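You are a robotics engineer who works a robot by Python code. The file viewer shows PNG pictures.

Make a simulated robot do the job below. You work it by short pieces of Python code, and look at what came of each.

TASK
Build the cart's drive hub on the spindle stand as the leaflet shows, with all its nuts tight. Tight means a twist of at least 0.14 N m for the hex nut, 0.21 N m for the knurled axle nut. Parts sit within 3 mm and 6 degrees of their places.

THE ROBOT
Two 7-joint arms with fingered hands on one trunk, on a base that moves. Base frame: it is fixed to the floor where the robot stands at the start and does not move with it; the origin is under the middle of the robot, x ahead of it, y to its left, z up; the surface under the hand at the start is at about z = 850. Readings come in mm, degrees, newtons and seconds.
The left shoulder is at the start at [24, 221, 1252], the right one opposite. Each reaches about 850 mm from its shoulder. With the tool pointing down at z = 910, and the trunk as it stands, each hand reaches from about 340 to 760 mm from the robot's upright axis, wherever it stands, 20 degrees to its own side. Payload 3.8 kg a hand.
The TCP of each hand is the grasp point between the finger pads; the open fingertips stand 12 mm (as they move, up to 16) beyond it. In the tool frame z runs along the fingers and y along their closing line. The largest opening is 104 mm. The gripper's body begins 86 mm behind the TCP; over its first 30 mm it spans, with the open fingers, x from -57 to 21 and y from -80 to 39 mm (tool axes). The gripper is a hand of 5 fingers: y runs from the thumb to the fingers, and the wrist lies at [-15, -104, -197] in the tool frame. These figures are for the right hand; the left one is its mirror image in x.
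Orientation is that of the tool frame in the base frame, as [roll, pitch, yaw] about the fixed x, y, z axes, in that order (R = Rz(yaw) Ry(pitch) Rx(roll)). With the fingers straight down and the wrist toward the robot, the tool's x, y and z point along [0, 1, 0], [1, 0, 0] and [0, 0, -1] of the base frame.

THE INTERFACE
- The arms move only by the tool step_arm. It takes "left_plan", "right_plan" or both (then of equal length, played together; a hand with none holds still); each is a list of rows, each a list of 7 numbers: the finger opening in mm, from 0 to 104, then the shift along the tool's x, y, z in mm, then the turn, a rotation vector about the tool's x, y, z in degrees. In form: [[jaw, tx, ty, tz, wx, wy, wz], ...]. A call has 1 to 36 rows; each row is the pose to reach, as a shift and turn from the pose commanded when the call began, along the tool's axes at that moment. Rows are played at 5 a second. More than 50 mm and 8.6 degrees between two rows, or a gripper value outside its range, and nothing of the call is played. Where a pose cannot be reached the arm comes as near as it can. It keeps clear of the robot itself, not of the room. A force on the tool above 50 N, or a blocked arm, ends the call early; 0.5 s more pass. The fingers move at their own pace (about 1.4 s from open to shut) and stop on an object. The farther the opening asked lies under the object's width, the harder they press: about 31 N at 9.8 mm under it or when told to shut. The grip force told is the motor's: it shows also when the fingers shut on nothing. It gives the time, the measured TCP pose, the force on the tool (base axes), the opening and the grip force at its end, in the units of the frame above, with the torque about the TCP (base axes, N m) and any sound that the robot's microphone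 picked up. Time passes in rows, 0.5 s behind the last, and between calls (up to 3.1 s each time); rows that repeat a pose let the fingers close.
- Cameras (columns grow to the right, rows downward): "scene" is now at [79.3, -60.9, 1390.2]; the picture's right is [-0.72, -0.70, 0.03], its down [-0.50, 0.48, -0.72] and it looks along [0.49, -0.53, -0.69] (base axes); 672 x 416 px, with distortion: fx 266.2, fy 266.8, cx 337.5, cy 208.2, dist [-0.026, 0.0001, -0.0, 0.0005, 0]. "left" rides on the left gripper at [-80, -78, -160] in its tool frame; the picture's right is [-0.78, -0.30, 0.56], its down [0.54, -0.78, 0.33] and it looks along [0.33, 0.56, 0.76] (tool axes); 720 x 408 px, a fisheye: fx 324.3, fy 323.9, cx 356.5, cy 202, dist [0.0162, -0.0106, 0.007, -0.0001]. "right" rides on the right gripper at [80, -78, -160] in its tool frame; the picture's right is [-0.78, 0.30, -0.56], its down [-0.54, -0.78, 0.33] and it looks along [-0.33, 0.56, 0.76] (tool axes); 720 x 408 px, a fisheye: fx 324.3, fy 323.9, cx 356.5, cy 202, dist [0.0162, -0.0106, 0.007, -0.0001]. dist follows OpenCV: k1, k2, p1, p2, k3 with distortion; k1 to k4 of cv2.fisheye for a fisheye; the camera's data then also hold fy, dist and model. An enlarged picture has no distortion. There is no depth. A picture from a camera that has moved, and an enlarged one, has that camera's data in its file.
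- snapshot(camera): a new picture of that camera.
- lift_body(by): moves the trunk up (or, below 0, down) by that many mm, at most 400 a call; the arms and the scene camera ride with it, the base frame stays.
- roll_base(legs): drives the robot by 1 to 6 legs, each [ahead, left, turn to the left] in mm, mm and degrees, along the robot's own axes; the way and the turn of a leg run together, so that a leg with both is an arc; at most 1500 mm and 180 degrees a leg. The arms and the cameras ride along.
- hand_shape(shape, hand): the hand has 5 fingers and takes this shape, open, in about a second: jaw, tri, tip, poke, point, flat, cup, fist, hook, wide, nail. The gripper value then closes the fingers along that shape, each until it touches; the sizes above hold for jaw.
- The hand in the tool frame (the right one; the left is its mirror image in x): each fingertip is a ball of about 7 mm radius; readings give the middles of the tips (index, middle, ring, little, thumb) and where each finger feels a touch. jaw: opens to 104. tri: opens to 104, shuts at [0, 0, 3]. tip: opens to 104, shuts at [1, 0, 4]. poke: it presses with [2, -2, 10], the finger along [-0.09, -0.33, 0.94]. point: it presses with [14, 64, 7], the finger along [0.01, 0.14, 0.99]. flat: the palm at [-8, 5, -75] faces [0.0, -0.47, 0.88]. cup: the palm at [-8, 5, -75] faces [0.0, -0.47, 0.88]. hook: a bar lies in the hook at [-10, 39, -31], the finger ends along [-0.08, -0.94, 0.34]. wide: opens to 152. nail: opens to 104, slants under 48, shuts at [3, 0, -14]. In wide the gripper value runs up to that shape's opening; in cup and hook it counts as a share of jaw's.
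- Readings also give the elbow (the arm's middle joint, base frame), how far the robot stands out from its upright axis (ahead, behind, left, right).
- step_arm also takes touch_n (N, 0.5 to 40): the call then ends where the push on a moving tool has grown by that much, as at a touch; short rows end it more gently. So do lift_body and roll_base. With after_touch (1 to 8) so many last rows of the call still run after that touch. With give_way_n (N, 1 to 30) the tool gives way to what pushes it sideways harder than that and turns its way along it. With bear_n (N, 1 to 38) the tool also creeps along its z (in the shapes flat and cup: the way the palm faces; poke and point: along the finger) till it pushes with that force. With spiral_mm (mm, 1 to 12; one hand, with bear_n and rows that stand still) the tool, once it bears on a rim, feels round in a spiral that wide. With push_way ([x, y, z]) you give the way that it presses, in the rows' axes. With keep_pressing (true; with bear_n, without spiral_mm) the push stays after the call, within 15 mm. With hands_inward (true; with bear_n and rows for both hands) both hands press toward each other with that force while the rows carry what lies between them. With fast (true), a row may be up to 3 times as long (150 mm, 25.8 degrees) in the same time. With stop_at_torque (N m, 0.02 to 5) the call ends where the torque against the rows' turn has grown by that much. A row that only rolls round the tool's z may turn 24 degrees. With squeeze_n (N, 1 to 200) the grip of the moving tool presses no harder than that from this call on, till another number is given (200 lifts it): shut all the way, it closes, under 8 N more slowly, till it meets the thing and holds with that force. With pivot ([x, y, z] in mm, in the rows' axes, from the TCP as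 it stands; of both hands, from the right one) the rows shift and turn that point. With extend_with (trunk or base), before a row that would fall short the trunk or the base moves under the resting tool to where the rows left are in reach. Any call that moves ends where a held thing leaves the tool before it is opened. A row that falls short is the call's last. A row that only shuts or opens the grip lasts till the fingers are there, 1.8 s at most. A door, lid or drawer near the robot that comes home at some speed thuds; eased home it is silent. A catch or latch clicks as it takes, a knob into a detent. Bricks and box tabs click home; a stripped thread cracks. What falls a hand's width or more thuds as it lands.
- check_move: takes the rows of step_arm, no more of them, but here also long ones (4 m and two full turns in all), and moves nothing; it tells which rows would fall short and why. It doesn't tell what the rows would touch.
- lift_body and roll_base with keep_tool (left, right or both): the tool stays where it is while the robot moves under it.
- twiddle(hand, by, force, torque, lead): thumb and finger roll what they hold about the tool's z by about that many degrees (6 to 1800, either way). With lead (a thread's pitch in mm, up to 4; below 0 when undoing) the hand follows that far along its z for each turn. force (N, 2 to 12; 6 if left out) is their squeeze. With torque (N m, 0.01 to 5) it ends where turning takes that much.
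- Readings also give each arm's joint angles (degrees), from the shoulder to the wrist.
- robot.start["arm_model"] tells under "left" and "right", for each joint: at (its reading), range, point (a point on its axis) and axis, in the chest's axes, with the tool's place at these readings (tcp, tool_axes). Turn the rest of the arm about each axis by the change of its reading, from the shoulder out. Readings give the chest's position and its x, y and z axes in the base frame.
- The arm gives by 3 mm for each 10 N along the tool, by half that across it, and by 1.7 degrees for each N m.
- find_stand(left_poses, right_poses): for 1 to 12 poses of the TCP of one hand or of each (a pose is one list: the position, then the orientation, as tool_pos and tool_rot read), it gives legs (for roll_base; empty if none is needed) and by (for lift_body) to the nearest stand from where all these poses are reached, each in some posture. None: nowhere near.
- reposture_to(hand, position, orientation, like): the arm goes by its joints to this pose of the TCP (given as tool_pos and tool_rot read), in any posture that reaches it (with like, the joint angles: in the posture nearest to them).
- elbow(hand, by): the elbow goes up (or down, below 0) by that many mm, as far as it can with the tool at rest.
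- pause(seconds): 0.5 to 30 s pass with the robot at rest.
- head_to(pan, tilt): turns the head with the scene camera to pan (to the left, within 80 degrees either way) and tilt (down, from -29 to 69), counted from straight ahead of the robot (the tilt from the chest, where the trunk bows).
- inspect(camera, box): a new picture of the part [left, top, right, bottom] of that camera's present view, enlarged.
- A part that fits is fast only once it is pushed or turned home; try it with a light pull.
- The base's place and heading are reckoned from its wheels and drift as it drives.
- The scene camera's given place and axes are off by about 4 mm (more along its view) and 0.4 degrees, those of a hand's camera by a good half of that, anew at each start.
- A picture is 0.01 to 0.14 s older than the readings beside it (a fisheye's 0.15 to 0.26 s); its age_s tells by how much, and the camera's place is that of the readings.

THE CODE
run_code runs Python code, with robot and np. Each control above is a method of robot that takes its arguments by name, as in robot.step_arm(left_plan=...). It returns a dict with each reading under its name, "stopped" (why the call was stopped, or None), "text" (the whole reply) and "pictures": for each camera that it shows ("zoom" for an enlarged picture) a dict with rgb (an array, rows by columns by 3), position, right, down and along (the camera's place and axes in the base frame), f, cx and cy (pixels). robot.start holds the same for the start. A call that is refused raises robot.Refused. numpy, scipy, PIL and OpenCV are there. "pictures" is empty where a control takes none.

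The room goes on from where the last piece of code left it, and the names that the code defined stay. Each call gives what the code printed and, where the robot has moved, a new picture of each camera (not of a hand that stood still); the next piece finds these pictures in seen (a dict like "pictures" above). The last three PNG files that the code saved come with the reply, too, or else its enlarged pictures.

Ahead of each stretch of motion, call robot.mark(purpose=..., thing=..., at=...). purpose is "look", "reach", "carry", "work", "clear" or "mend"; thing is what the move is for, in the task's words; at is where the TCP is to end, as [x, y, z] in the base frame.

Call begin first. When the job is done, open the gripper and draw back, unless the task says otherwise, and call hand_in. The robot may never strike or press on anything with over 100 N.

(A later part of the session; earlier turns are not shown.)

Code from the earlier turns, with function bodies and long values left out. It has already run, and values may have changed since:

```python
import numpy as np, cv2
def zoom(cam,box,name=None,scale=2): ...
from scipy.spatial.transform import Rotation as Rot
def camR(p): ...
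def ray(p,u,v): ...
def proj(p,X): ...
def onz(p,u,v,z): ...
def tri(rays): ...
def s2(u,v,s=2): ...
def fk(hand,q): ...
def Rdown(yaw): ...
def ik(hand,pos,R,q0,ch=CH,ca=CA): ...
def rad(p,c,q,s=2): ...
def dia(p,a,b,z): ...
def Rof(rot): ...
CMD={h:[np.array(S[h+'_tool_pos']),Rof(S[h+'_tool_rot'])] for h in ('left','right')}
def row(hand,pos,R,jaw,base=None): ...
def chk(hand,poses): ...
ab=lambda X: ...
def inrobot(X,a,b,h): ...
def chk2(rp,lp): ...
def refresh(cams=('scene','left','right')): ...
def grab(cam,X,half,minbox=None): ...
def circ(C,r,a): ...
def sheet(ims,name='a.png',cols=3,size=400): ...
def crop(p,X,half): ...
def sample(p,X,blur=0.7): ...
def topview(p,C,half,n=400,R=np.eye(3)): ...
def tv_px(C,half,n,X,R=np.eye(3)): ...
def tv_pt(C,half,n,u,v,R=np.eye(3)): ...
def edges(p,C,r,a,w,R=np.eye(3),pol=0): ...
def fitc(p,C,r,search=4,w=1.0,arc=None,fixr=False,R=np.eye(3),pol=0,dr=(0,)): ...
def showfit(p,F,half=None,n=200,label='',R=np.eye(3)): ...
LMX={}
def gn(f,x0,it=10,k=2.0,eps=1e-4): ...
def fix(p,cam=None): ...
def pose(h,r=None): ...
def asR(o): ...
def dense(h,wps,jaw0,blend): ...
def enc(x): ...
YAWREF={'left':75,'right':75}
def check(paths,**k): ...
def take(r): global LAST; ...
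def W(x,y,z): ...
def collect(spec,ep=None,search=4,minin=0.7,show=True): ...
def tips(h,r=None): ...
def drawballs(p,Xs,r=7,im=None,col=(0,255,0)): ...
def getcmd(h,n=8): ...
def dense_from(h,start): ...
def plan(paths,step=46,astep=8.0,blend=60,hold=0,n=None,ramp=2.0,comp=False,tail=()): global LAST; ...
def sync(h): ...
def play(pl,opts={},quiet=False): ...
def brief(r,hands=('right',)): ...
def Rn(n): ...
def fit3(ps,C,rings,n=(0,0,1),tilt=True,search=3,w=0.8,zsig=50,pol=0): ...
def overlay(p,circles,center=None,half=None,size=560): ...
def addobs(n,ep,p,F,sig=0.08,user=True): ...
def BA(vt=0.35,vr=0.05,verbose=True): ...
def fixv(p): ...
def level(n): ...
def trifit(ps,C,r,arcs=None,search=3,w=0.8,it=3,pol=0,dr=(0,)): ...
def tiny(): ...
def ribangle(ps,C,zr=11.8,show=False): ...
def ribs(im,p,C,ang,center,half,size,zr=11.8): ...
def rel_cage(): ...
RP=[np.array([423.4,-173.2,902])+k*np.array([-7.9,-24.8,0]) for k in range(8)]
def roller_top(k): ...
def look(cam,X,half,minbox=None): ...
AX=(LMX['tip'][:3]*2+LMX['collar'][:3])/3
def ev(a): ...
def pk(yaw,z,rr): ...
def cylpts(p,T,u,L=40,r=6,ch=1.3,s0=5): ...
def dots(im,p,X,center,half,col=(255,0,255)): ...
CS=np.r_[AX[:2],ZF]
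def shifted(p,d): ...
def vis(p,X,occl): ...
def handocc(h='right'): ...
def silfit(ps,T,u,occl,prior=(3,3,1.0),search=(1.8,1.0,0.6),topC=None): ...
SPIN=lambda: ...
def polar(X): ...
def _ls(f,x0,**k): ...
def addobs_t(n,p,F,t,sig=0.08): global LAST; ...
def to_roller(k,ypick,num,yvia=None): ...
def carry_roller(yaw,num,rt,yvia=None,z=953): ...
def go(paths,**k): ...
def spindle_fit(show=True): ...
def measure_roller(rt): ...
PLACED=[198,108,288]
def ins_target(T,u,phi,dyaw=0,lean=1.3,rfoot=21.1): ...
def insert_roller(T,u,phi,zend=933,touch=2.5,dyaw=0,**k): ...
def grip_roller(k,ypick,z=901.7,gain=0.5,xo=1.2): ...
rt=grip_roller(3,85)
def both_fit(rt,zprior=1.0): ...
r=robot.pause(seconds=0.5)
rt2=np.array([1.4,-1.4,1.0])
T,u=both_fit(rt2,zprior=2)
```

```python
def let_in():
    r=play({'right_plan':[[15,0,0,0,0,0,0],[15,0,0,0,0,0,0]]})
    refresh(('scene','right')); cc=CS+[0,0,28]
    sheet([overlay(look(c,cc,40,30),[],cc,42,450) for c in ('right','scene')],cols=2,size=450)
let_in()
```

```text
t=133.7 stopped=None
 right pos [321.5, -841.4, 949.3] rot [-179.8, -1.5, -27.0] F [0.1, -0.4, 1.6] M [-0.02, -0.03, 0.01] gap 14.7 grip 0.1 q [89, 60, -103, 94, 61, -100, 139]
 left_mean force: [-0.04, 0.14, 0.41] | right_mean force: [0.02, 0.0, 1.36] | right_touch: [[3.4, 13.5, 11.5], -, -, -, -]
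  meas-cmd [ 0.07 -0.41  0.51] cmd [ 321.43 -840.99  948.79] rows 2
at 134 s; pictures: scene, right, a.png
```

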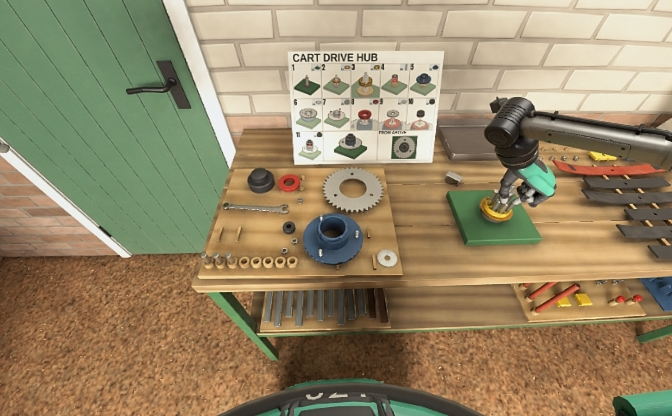

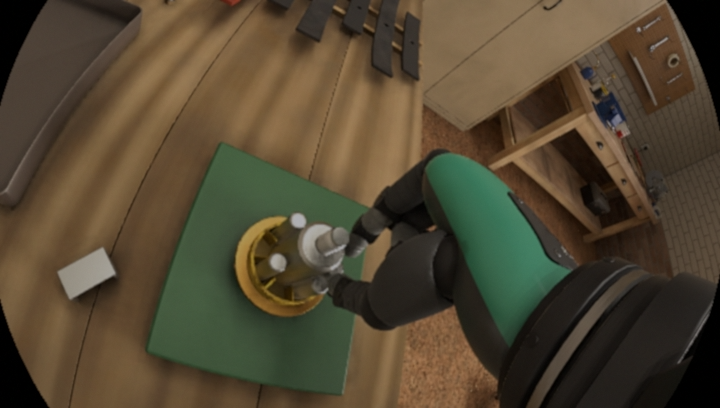

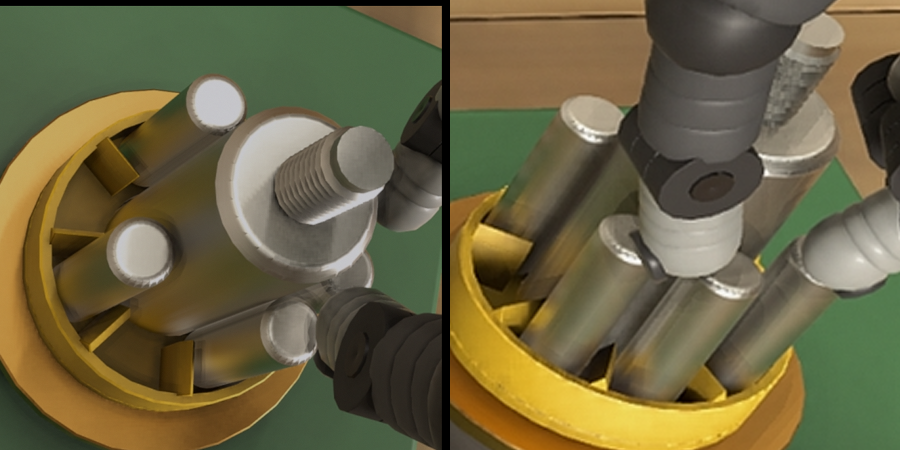

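```python
PLACED.append(154)
def to_roller(k,ypick,num,yvia=None):
    p,R=CMD['right']; y0=YAWREF['right']; out=np.r_[(p-AX)[:2],0]; out/=np.linalg.norm(out)
    g=RP[k]-1.0*ev(ypick)
    robot.mark(purpose='reach',thing='roller %d of 8'%num,at=[g[0],g[1],901])
    a=np.r_[(p+1*out)[:2],968]; b=np.r_[(p+12*out)[:2],1015]; mid=(b+g)/2+[30,0,0]; mid[2]=1010
    r=go({'right':[(a,y0,15),(b,y0,20),(mid,yvia if yvia is not None else 0.35*y0+0.65*ypick,24),([g[0],g[1],965],ypick,24),([g[0],g[1],916],ypick,24)]},blend=[8,25,120,35],ramp=2.5,hold=2,quiet=True)
    refresh(('scene','right'))
def carry_roller(yaw,num,rt,yvia=None,z=963):
    robot.mark(purpose='carry',thing='roller %d of 8 into the cage'%num,at=pk(yaw,948,21.5).tolist())
    p=CMD['right'][0]; y0=YAWREF['right']; b=pk(yaw,1035,36); mid=(p+b)/2+[30,0,0]; mid[2]=1035
    r=go({'right':[([p[0],p[1],1000],y0,0),(mid,yvia if yvia is not None else 0.55*y0+0.45*yaw,0),(b,yaw,0),(pk(yaw,995,32),yaw,0),(pk(yaw,z,30),yaw,0)]},blend=[45,100,20,15],ramp=3,hold=3)
    return measure_roller(rt)
to_roller(2,92,6,yvia=40)
rt=grip_roller(2,92,z=901.2,xo=0.9)
T,u,ra=carry_roller(64,6,rt)
```

```text
roller 2 seen [-1.68  1.09] r 4.49 inl 0.78
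t=140.6 stopped=None
 right pos [408.1, -223.3, 901.8] rot [-179.9, 0.1, 91.8] F [1.0, 0.2, -0.2] M [-0.01, 0.0, 0.02] gap 11.0 grip 10.1 q [66, -6, -94, 85, 28, -79, 80]
 left_mean force: [-0.01, -0.35, -0.07] | right_mean force: [0.06, 0.12, 0.18] | right_touch: [[1.7, 4.8, 3.6], -, -, -, [-0.3, -7.4, 2.0]]
  meas-cmd [ 1.22 -0.15  0.6 ] cmd [ 406.88 -223.15  901.2 ] rows 6
  meas-target [ 1.22 -0.15  0.6 ]
roller 2 seen [-1.15  2.7 ] r 4.83 inl 0.66
top in tool [ 3.06 -0.32 -0.8 ] tips [1.7, 9.7, 3.0] [-0.3, -12.4, 1.9]
t=145.6 stopped=None
 right pos [331.5, -876.9, 962.1] rot [-180.0, 0.1, 64.1] F [0.6, -1.1, -0.2] M [-0.01, -0.01, -0.02] gap 11.0 grip 10.0 q [57, 86, -69, 105, 59, -46, 42]
 left_mean force: [-0.03, -0.04, 0.17] | right_mean force: [-0.08, -0.38, -0.12] | right_touch: [[2.3, 5.8, 2.5], -, -, -, [1.4, -5.7, 2.2]]
  meas-cmd [ 1.45  0.42 -0.9 ] cmd [ 330.05 -877.32  963.  ] rows 24
  meas-target [ 1.45  0.42 -0.9 ]
14.95 [-0.63 -0.1 ] 0.97 | 4.96 [-0.4  -0.42] 0.98 | 12.95 [-0.31 -1.  ] 0.88 | 
top moved [0.56 0.63 0.  ] 0.6416666666666667
top [ 27.68 242.27 963.8 ] foot [ 29.45 243.43 923.84] [(39, 39)] lean [-1.79  0.54] ribs (np.float64(39.0), np.float64(2.0157804241818393))
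at 146 s; pictures: scene, right, b.png
```

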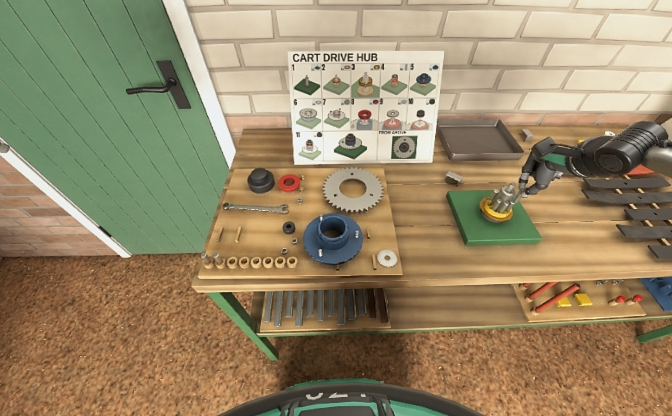

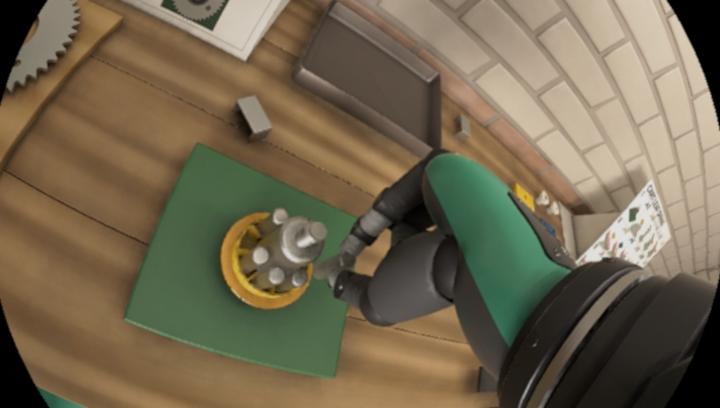

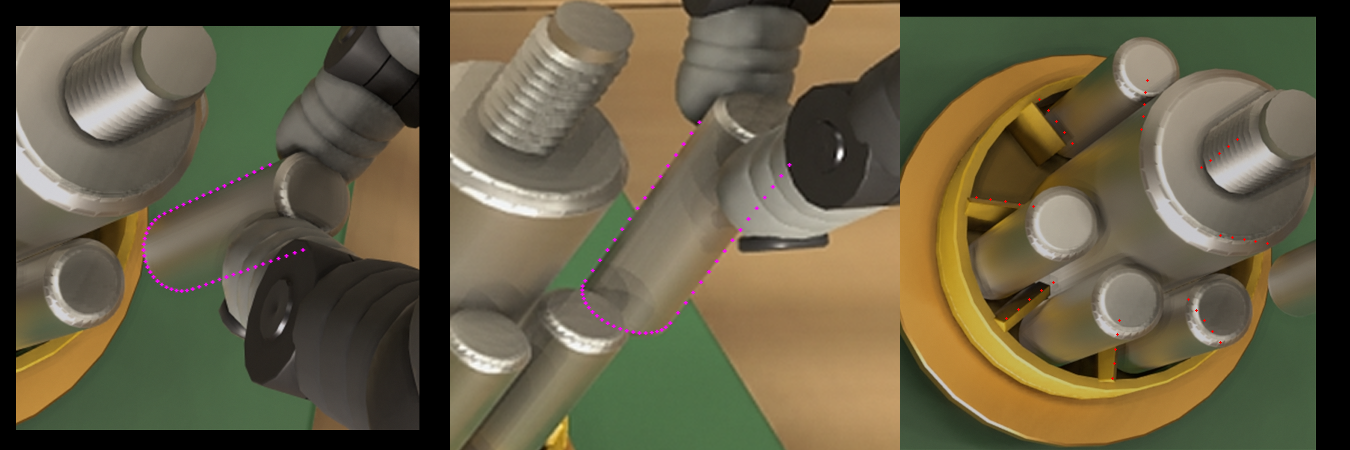

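```python
def insert2(T,u,phi,dyaw=0,lean=1.2,rfoot=21.0,touch=3):
    p,R=CMD['right']; tg,Rt=ins_target(T,u,phi,dyaw,lean=lean,rfoot=rfoot); print('shift',R.T@(tg-p))
    rt=R.T@(T-p)
    r=go({'right':[(np.r_[tg[:2],954.5],Rt,0),(np.r_[tg[:2],944],Rt,0)]},step=3.5,blend=1,ramp=2,astep=2,opts=dict(touch_n=touch))
    refresh(('scene','right')); p2,R2=CMD['right']; T2=p2+R2@rt; u2=R2@R.T@u; print('expected foot',polar(T2+40*u2)); cc=T2+20*u2
    sheet([dots(overlay(x,[(T2,4.6)],cc,32,450),x,cylpts(x,T2,u2)[0],cc,32) for x in (look('right',cc,30,30),look('scene',cc,30,24))],cols=2,size=450)
insert2(T,u,243.5)
```

```text
shift [5.54 0.63 0.  ]
t=147.6 stopped=None
 right pos [334.8, -874.0, 943.9] rot [-179.4, -4.0, 64.1] F [-0.2, 0.2, -0.6] M [0.0, 0.0, -0.02] gap 10.9 grip 9.8 q [55, 86, -70, 102, 63, -41, 41]
 right_touch: [[1.6, 6.2, 3.8], -, -, -, [0.7, -6.3, 2.1]]
  meas-cmd [ 1.76 -1.38 -0.1 ] cmd [ 333.04 -872.62  944.  ] rows 8
  meas-target [ 1.76 -1.38 -0.1 ]
expected foot [ 21.   243.5  905.08]
at 148 s; pictures: scene, right, a.png
```

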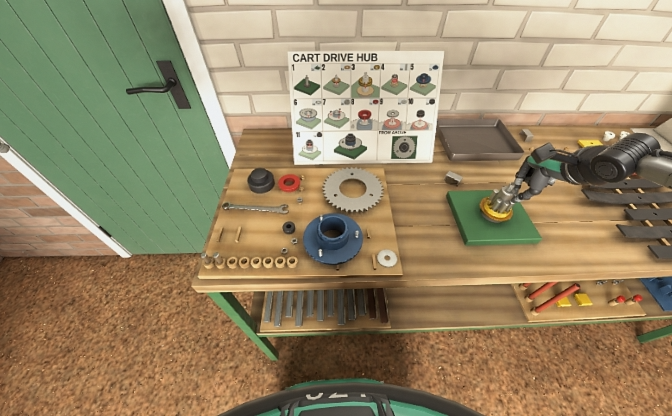

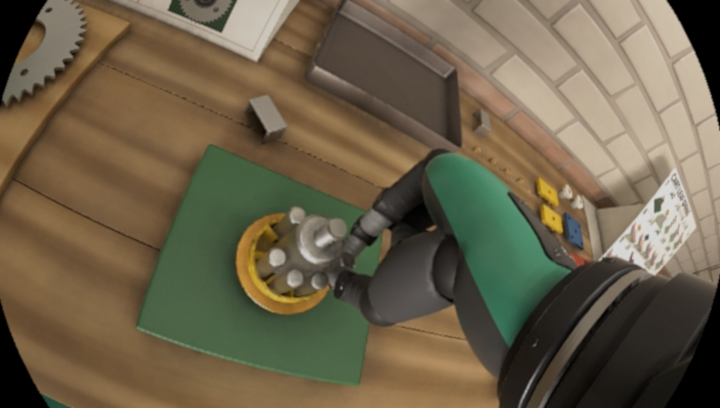

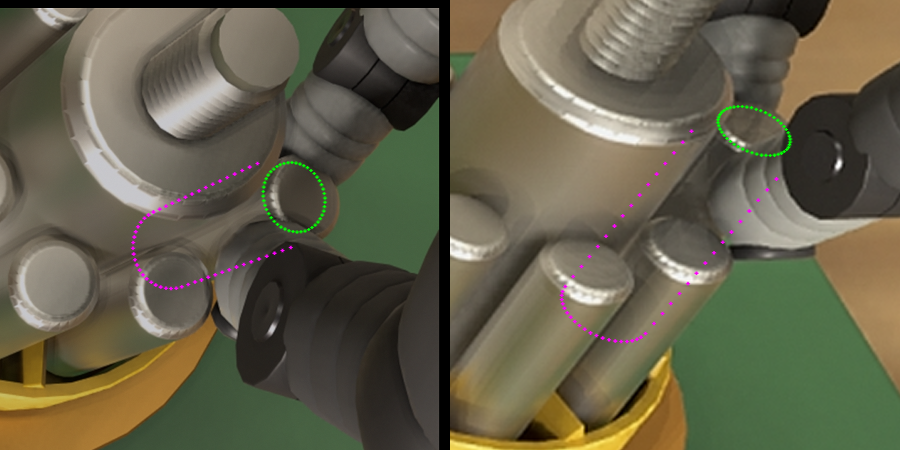

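```python
let_in()
```

```text
t=149.0 stopped=None
 right pos [334.9, -874.1, 943.9] rot [-179.4, -4.0, 64.1] F [0.1, 0.3, -0.3] M [0.02, 0.03, -0.01] gap 13.9 grip 0.0 q [55, 86, -70, 102, 63, -41, 41]
 left_mean force: [-0.11, 0.06, -0.3] | right_mean force: [-0.18, -0.16, -0.11]
  meas-cmd [ 1.86 -1.48 -0.1 ] cmd [ 333.04 -872.62  944.  ] rows 2
at 149 s; pictures: scene, right, a.png
```

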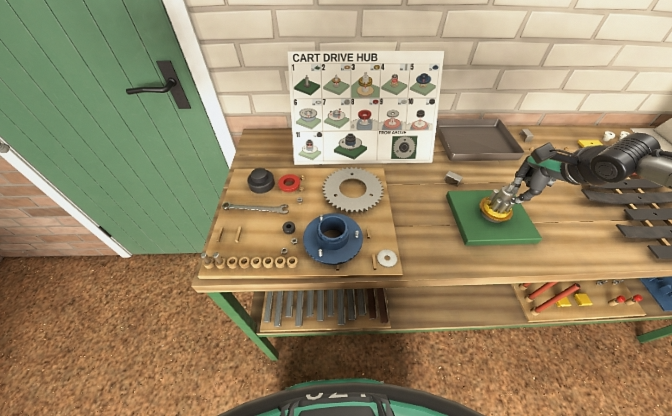

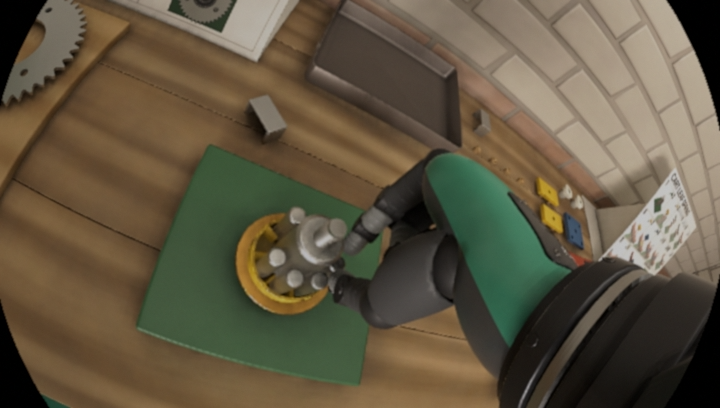

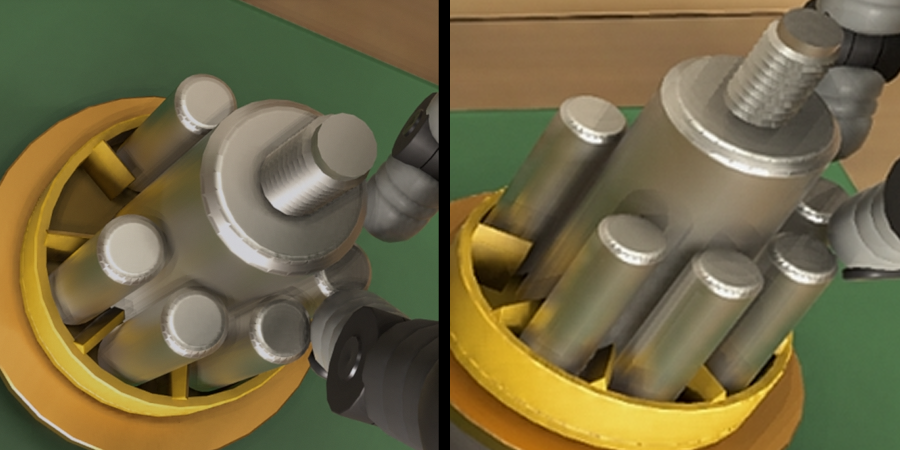

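```python
PLACED.append(243)
to_roller(1,103,7)
rt=grip_roller(1,103,z=901.2,xo=0.6)
T,u,ra=carry_roller(153.5,7,rt)
```

```text
roller 1 seen [1.31 3.05] r 4.70 inl 0.86
t=156.3 stopped=None
 right pos [416.5, -198.6, 901.1] rot [180.0, -0.1, 102.8] F [-0.2, 0.8, 0.6] M [0.01, -0.01, -0.01] gap 7.4 grip 9.8 q [64, -7, -91, 81, 28, -72, 68]
 left_mean force: [0.06, 0.16, -0.2] | right_mean force: [0.72, -0.18, -0.14] | right_touch: [[0.5, 5.7, 4.4], -, -, -, [-0.6, -5.7, 2.4]]
  meas-cmd [ 0.21 -0.77 -0.1 ] cmd [ 416.29 -197.83  901.2 ] rows 6
  meas-target [ 0.21 -0.77 -0.1 ]
roller 1 seen [1.34 0.85] r 4.97 inl 0.78
top in tool [ 0.55  0.68 -0.8 ] tips [1.6, 9.0, 5.1] [0.1, -10.6, 3.7]
t=161.2 stopped=None
 right pos [370.6, -864.6, 963.4] rot [-179.9, -0.2, 153.4] F [0.0, 0.1, 0.3] M [-0.02, -0.05, -0.01] gap 6.1 grip 9.9 q [67, 57, -63, 52, 113, -84, -89]
 left_mean force: [0.3, -0.02, 0.12] | right_mean force: [0.1, -0.06, -0.59] | right_touch: [[1.4, 6.2, 4.4], -, -, -, [0.6, -4.7, 3.4]]
  meas-cmd [-0.78 -1.31  0.4 ] cmd [ 371.38 -863.29  963.  ] rows 24
  meas-target [-0.78 -1.31  0.4 ]
14.95 [-0.46 -0.2 ] 0.94 | 4.96 [-0.33 -0.06] 1.0 | 12.95 [0.39 0.17] 0.9 | 
top moved [ 0.29 -0.19 -0.  ] 0.65
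top [ 30.29 335.44 963.81] foot [ 29.97 332.17 923.85] [(35, 35)] lean [ 0.31 -1.72] ribs (np.float64(33.0), np.float64(1.6555263240417042))
at 161 s; pictures: scene, right, b.png
```

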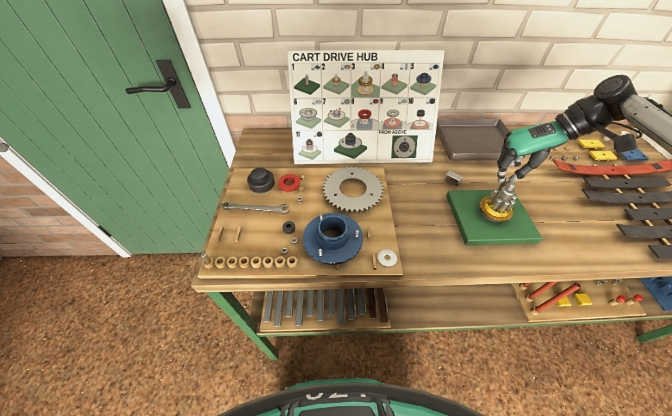

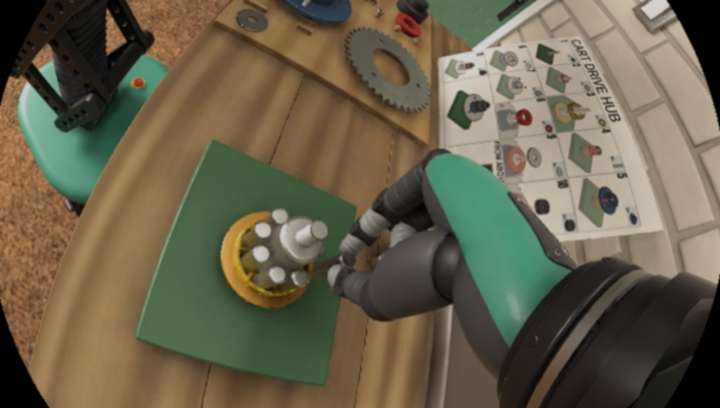

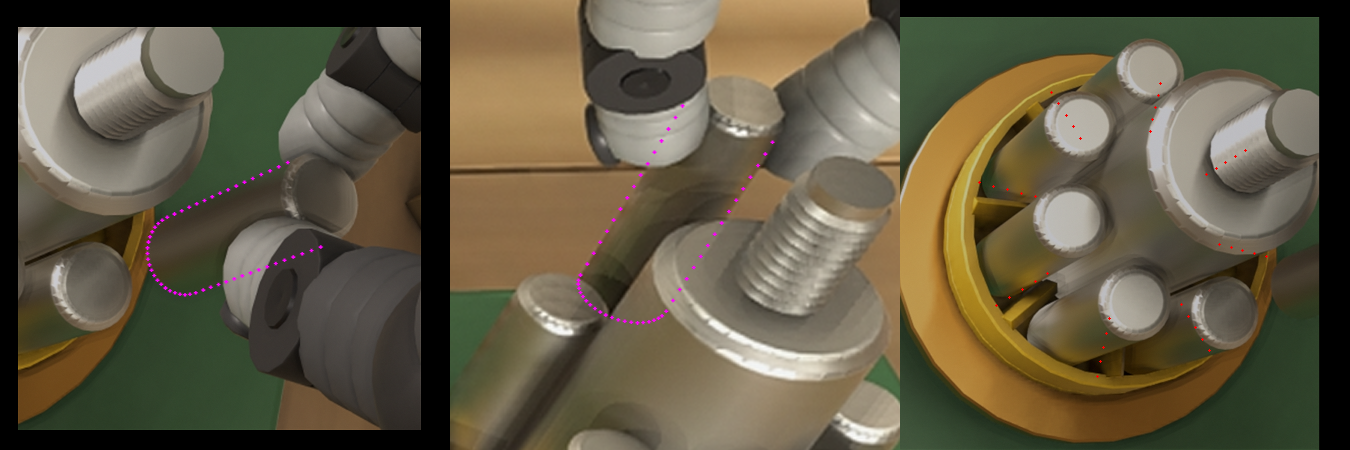

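```python
ps=look('scene',CS+[0,0,10],36); print(ribangle([ps],CS,13))
sheet([ribs(overlay(ps,[],CS+[0,0,10],40,450),ps,CS,41.5,CS+[0,0,10],40,450,13)],'b.png',cols=1,size=450)
insert2(T,u,334)
```

```text
(np.float64(38.5), np.float64(1.5887087870994248))
shift [ 8.1 -0.8 -0. ]
t=163.4 stopped=stopped in row 8 (right hand): the force on the tool changed by as much as was asked; the commanded pose now lies on the row's line, as far along as the tool got
 right pos [364.8, -860.3, 948.8] rot [177.5, -1.2, 153.4] F [0.0, 0.3, -0.5] M [-0.02, 0.02, 0.01] gap 7.5 grip 9.8 q [64, 57, -62, 51, 116, -84, -92]
 right_touch: [[2.4, 6.0, 3.5], -, -, -, [2.0, -6.2, 4.7]]
  meas-cmd [ 1.01  0.01 -0.34] cmd [ 363.79 -860.31  949.14] rows 9
  meas-target [1.03 0.09 4.8 ]
expected foot [ 20.99 334.28 910.03]
at 164 s; pictures: scene, right, b.png, a.png
```

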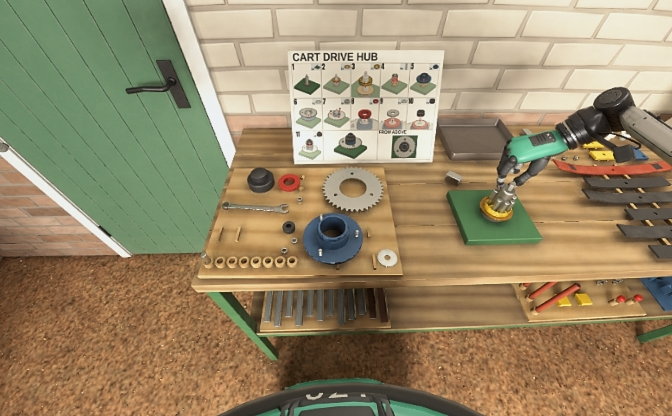

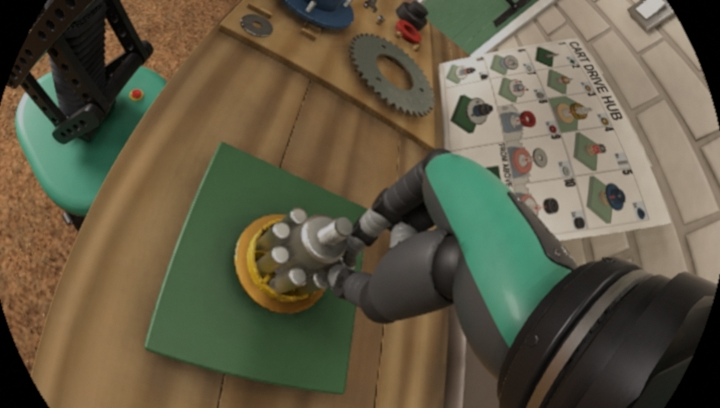

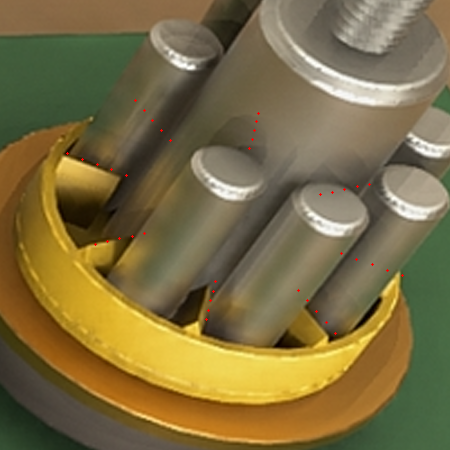

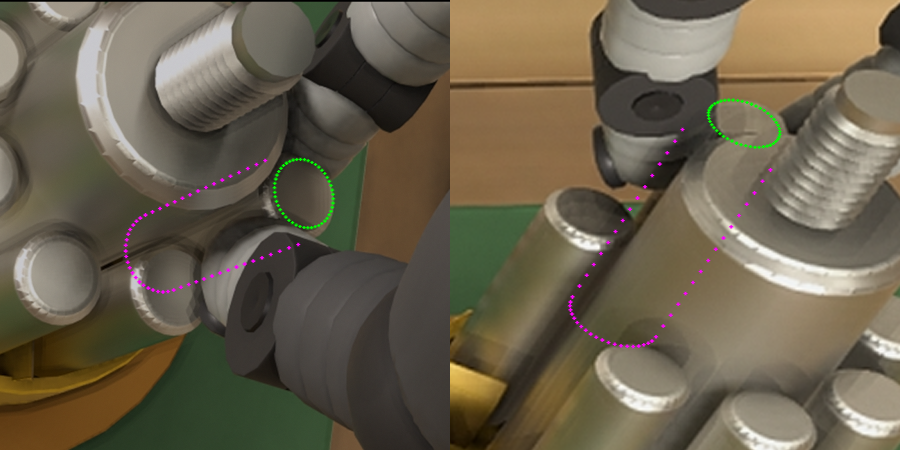

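```python
let_in()
```

```text
t=164.8 stopped=None
 right pos [364.8, -860.3, 948.8] rot [177.5, -1.2, 153.4] F [0.4, 0.2, 1.6] M [0.02, 0.01, 0.03] gap 15.0 grip 0.1 q [64, 57, -62, 51, 116, -84, -92]
 left_mean force: [-0.08, -0.04, 0.0] | right_mean force: [0.07, 0.04, 1.64] | right_touch: [-, -, -, -, [4.6, -18.6, 11.8]]
  meas-cmd [ 1.01  0.01 -0.34] cmd [ 363.79 -860.31  949.14] rows 2
at 165 s; pictures: scene, right, a.png
```

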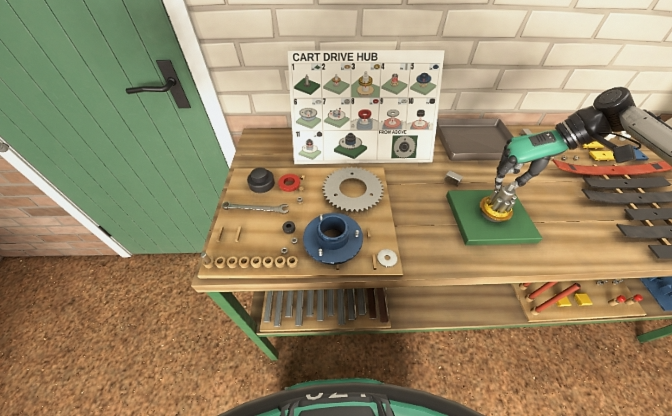

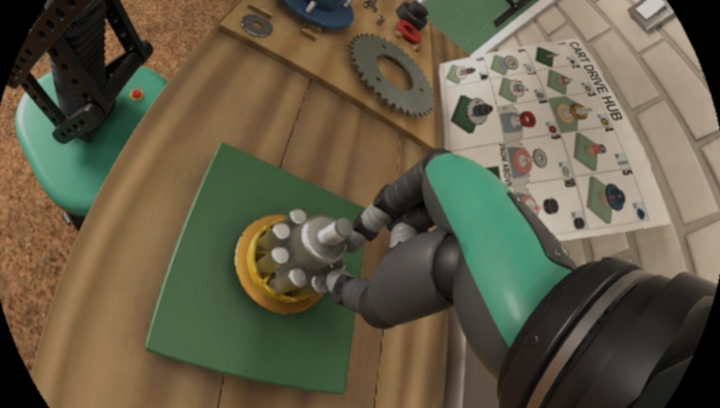

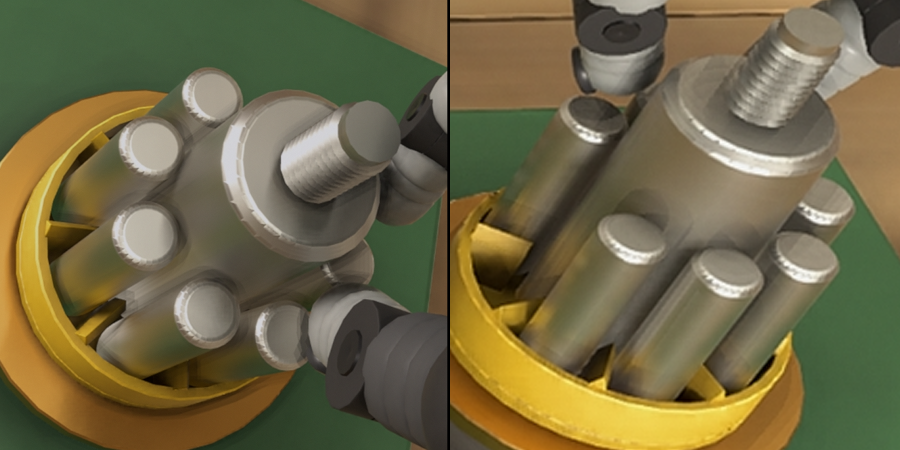

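```python
PLACED.append(333)
to_roller(0,110,8)
rt=grip_roller(0,110,z=901.2,xo=1.2)
p=CMD['right'][0]
for ye in (243,238,234):
    b=pk(243,1035,36); mid=(p+b)/2+[30,0,0]; mid[2]=1035
    print(ye,end=' '); check({'right':[([p[0],p[1],1000],110,0),(mid,165,0),(b,ye,0),(pk(243,995,32),ye,0),(pk(243,963,30),ye,0),(pk(243,954,22),Rdown(ye)@Rot.from_rotvec([0,0.05,0]).as_matrix(),0),(pk(243,944,22),Rdown(ye)@Rot.from_rotvec([0,0.05,0]).as_matrix(),0)]},blend=[45,100,20,15,2,2],ramp=3)
tiny()
```

```text
roller 0 seen [-0.33  1.79] r 4.76 inl 0.77
t=171.9 stopped=None
 right pos [422.6, -174.6, 899.9] rot [-179.9, 0.0, 110.1] F [1.3, 0.5, 0.1] M [0.0, -0.03, 0.01] gap 6.1 grip 9.8 q [66, -11, -92, 76, 32, -66, 61]
 left_mean force: [0.27, 0.11, -0.08] | right_mean force: [0.94, 0.62, 0.22] | right_touch: [[1.3, 5.2, 5.3], -, -, -, [-0.5, -7.4, 2.5]]
  meas-cmd [-1.04 -1.02 -1.3 ] cmd [ 423.64 -173.58  901.2 ] rows 6
  meas-target [-1.04 -1.02 -1.3 ]
roller 0 seen [-2.4  -0.06] r 4.79 inl 0.76
top in tool [ 1.2  -2.38 -0.8 ] tips [1.4, 8.9, 4.5] [-0.3, -12.2, 2.7]
243 24 rows: every row is in reach
238 23 rows: every row is in reach
234 23 rows: every row is in reach
at 172 s; pictures: scene, right, a.png
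```

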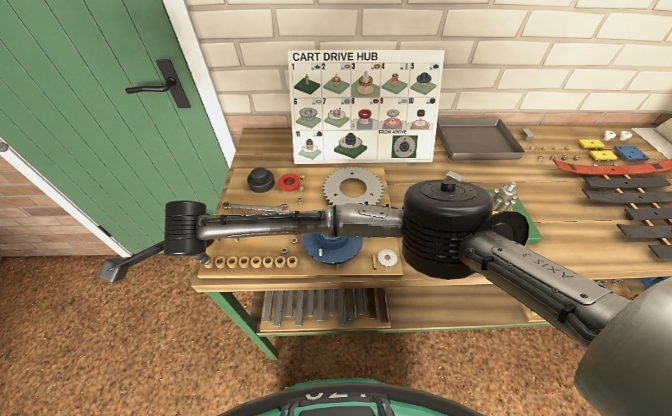

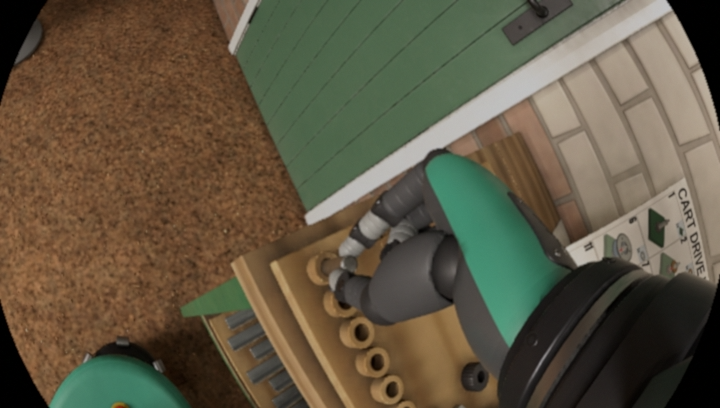

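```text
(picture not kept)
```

```python
T,u,ra=carry_roller(241,8,rt,yvia=165)
T,u=both_fit(rt)
```

```text
t=177.2 stopped=None
 right pos [356.8, -822.3, 963.2] rot [179.9, -0.2, -119.2] F [0.1, -0.1, 0.2] M [-0.02, -0.01, 0.02] gap 6.1 grip 9.9 q [92, 34, -117, 36, 121, -110, -166]
 left_mean force: [-0.31, -0.05, 0.06] | right_mean force: [-0.17, -0.2, -0.65] | right_touch: [[0.2, 4.7, 4.1], -, -, -, [0.9, -7.5, 3.3]]
  meas-cmd [-1.86  0.05  0.2 ] cmd [ 358.66 -822.35  963.  ] rows 26
  meas-target [-1.86  0.05  0.2 ]
14.95 [ 2.05 -0.26] 0.87 | 4.96 [ 1.96 -0.34] 0.98 | 12.95 [ 1.91 -0.71] 0.96 | 
top moved [-0.91  1.62  0.  ] 0.7166666666666667
top [ 30.31  62.28 963.77] foot [ 28.88  59.01 923.83] [(28, 34)] lean [ 1.44 -1.68] ribs (np.float64(16.0), np.float64(1.4149939544768901))
14.95 [ 2.04 -0.26] 0.86 | 4.96 [ 1.95 -0.34] 0.98 | 12.95 [ 1.91 -0.71] 0.96 | 
top [ 30.3   62.35 964.08] foot [ 30.48  62.59 924.08] [(33, 34), (42, 43)] lean [-0.18  0.13] scene ribs (np.float64(38.5), np.float64(1.6350718155346051))
at 177 s; pictures: scene, right, b.png
```

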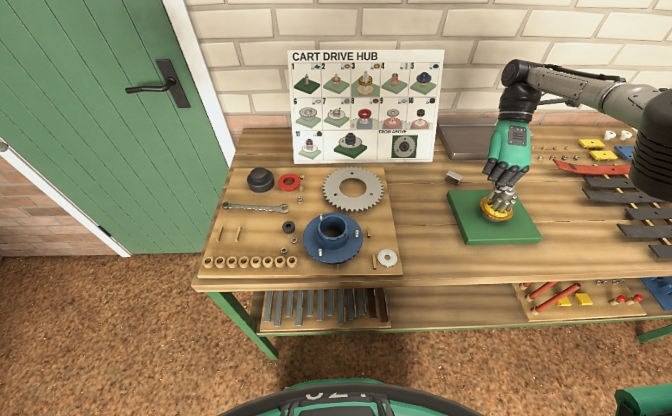

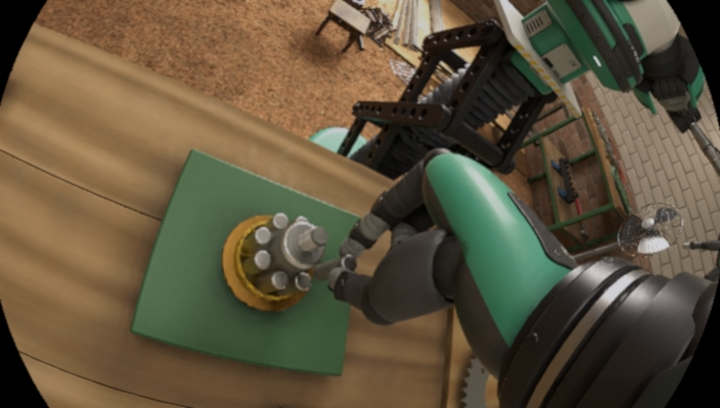

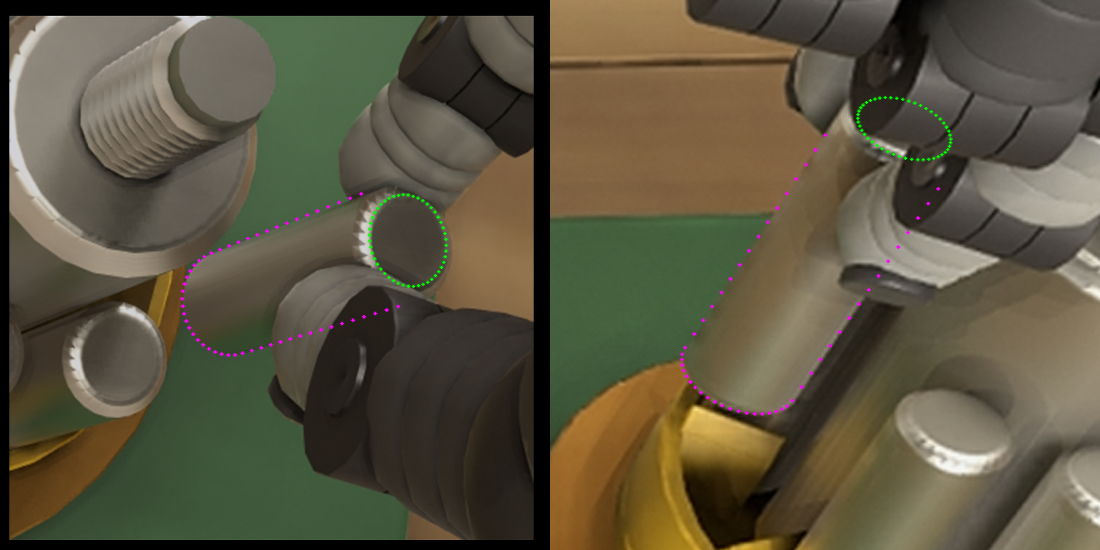

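```python
insert2(T,u,62.5)
```

```text
shift [ 8.14 -0.13 -0.  ]
t=179.4 stopped=stopped in row 9 (right hand): the force on the tool changed by as much as was asked; the commanded pose now lies on the row's line, as far along as the tool got
 right pos [354.5, -829.8, 948.8] rot [-179.9, -1.9, -118.8] F [0.0, 0.1, -0.1] M [0.0, -0.02, -0.03] gap 6.1 grip 9.9 q [90, 32, -117, 33, 119, -109, -168]
 right_touch: [[1.1, 4.7, 3.8], -, -, -, [0.8, -7.0, 2.9]]
  meas-cmd [-0.31 -0.23  0.34] cmd [ 354.81 -829.57  948.46] rows 9
  meas-target [-0.34 -0.27  4.8 ]
expected foot [ 20.93  62.57 909.58]
at 180 s; pictures: scene, right, a.png
```

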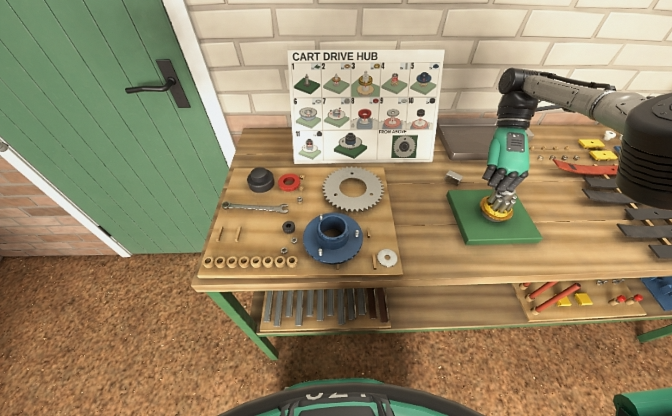

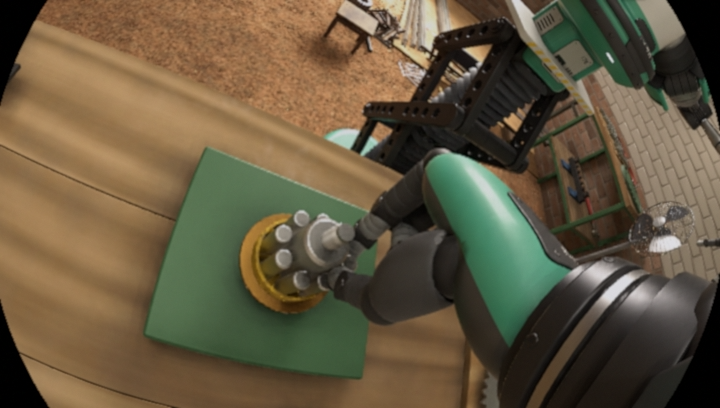

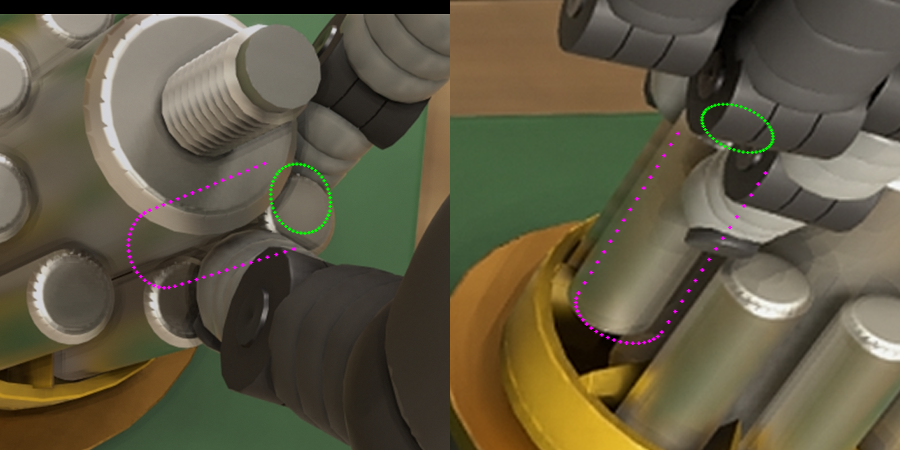

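```python
r=robot.pause(seconds=0.5); take(r); brief(r); refresh(('scene','right'))
T,u=both_fit(np.array([0.4,-0.8,-1.0]),zprior=2)
ps=look('scene',AX*[1,1,0]+22*ev(62)+[0,0,910],20,16); cc=AX*[1,1,0]+22*ev(62)+[0,0,910]
sheet([dots(ribs(overlay(ps,[(CS+[0,0,9.75],28)],cc,22,550),ps,CS,40,cc,22,550,13),ps,cylpts(ps,T,u)[0],cc,22)],'a.png',cols=1,size=550)
```

```text
t=180.1 stopped=None
 right pos [354.4, -829.3, 949.0] rot [-179.9, -1.9, -118.8] F [0.5, 0.0, 0.0] M [-0.03, 0.05, 0.01] gap 6.1 grip 10.1 q [90, 32, -117, 33, 119, -109, -168]
 left_mean force: [0.0, -0.2, 0.06] | right_mean force: [0.03, 0.32, -0.12] | right_touch: [[1.5, 4.9, 4.2], -, -, -, [1.1, -7.2, 3.1]]
14.95 [0.16 0.74] 0.92 | 4.96 [0.09 0.89] 0.99 | 12.95 [-0.06  0.26] 0.85 | 
top [ 22.38  59.01 949.11] foot [ 21.57  56.81 909.13] [(0, 0), (43, 43)] lean [-0.55 -0.66] scene ribs (np.float64(41.0), np.float64(1.4824100721156548))
at 180 s; pictures: scene, b.png, a.png
```

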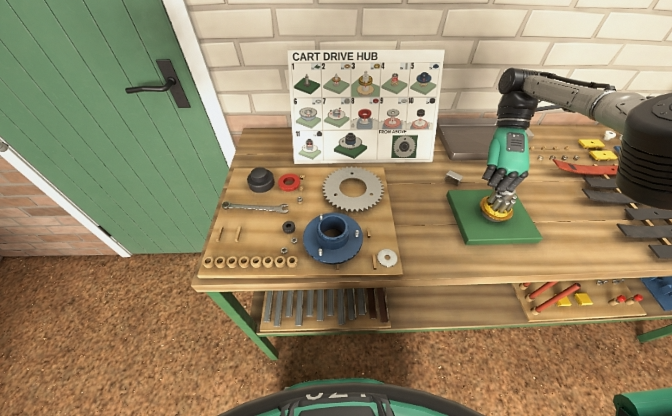

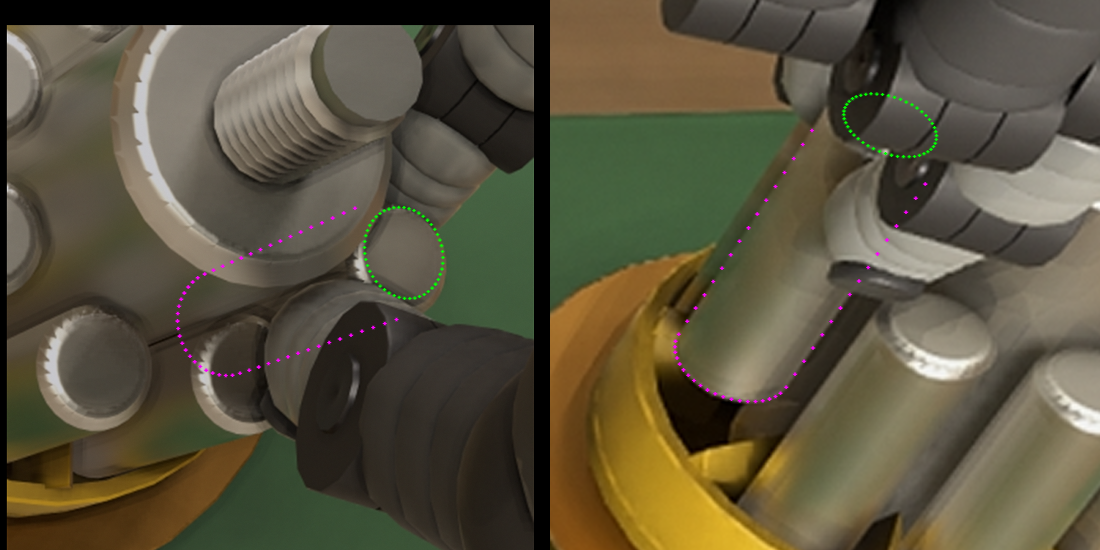

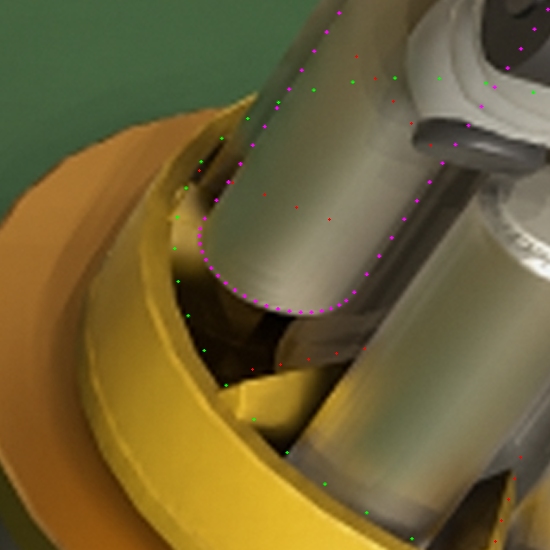

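```python
p,R=CMD['right']; d=AX+21.0*ev(63)-(T+40*u); d[2]=0; print(R.T@d)
r=go({'right':[(p+d,R,0)]},step=2,ramp=1,hold=2)
refresh(('scene','right')); T,u=both_fit(np.array([0.4,-0.8,-1.0]),zprior=2)
f=polar(T+40*u)
if abs(f[1]-63)<4 and f[0]<22.2: let_in()
```

```text
[0.53 2.31 0.01]
t=181.3 stopped=None
 right pos [353.1, -828.9, 948.8] rot [-179.8, -1.9, -118.8] F [1.3, 1.2, -1.0] M [0.01, 0.0, 0.01] gap 6.1 grip 10.1 q [90, 33, -117, 35, 119, -109, -167]
 left_mean force: [0.45, 0.35, 0.23] | right_mean force: [0.31, 0.63, 0.06] | right_touch: [[0.5, 4.9, 3.9], -, -, -, [0.9, -7.5, 2.9]]
  meas-cmd [0.57 0.01 0.34] cmd [ 352.53 -828.91  948.46] rows 5
  meas-target [0.57 0.01 0.34]
14.95 [-0.6   0.99] 0.89 | 4.96 [-0.68  1.13] 0.99 | 12.95 [-0.59  1.77] 0.9 | 
top [ 21.94  63.18 949.21] foot [ 21.52  61.82 909.21] [(0, 0), (43, 43)] lean [-1.   -0.38] scene ribs (np.float64(39.0), np.float64(1.6018154643634879))
t=182.7 stopped=None
 right pos [353.0, -828.9, 949.1] rot [-179.9, -1.9, -118.8] F [0.3, -0.6, 0.5] M [0.0, -0.04, 0.01] gap 11.6 grip 0.0 q [90, 33, -117, 35, 119, -109, -167]
 left_mean force: [0.11, 0.04, -0.17] | right_mean force: [-0.15, 0.09, -0.01] | right_touch: [-, -, -, -, [3.6, -17.5, 11.8]]
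  meas-cmd [0.47 0.01 0.64] cmd [ 352.53 -828.91  948.46] rows 2
at 183 s; pictures: scene, right, b.png, a.png
```

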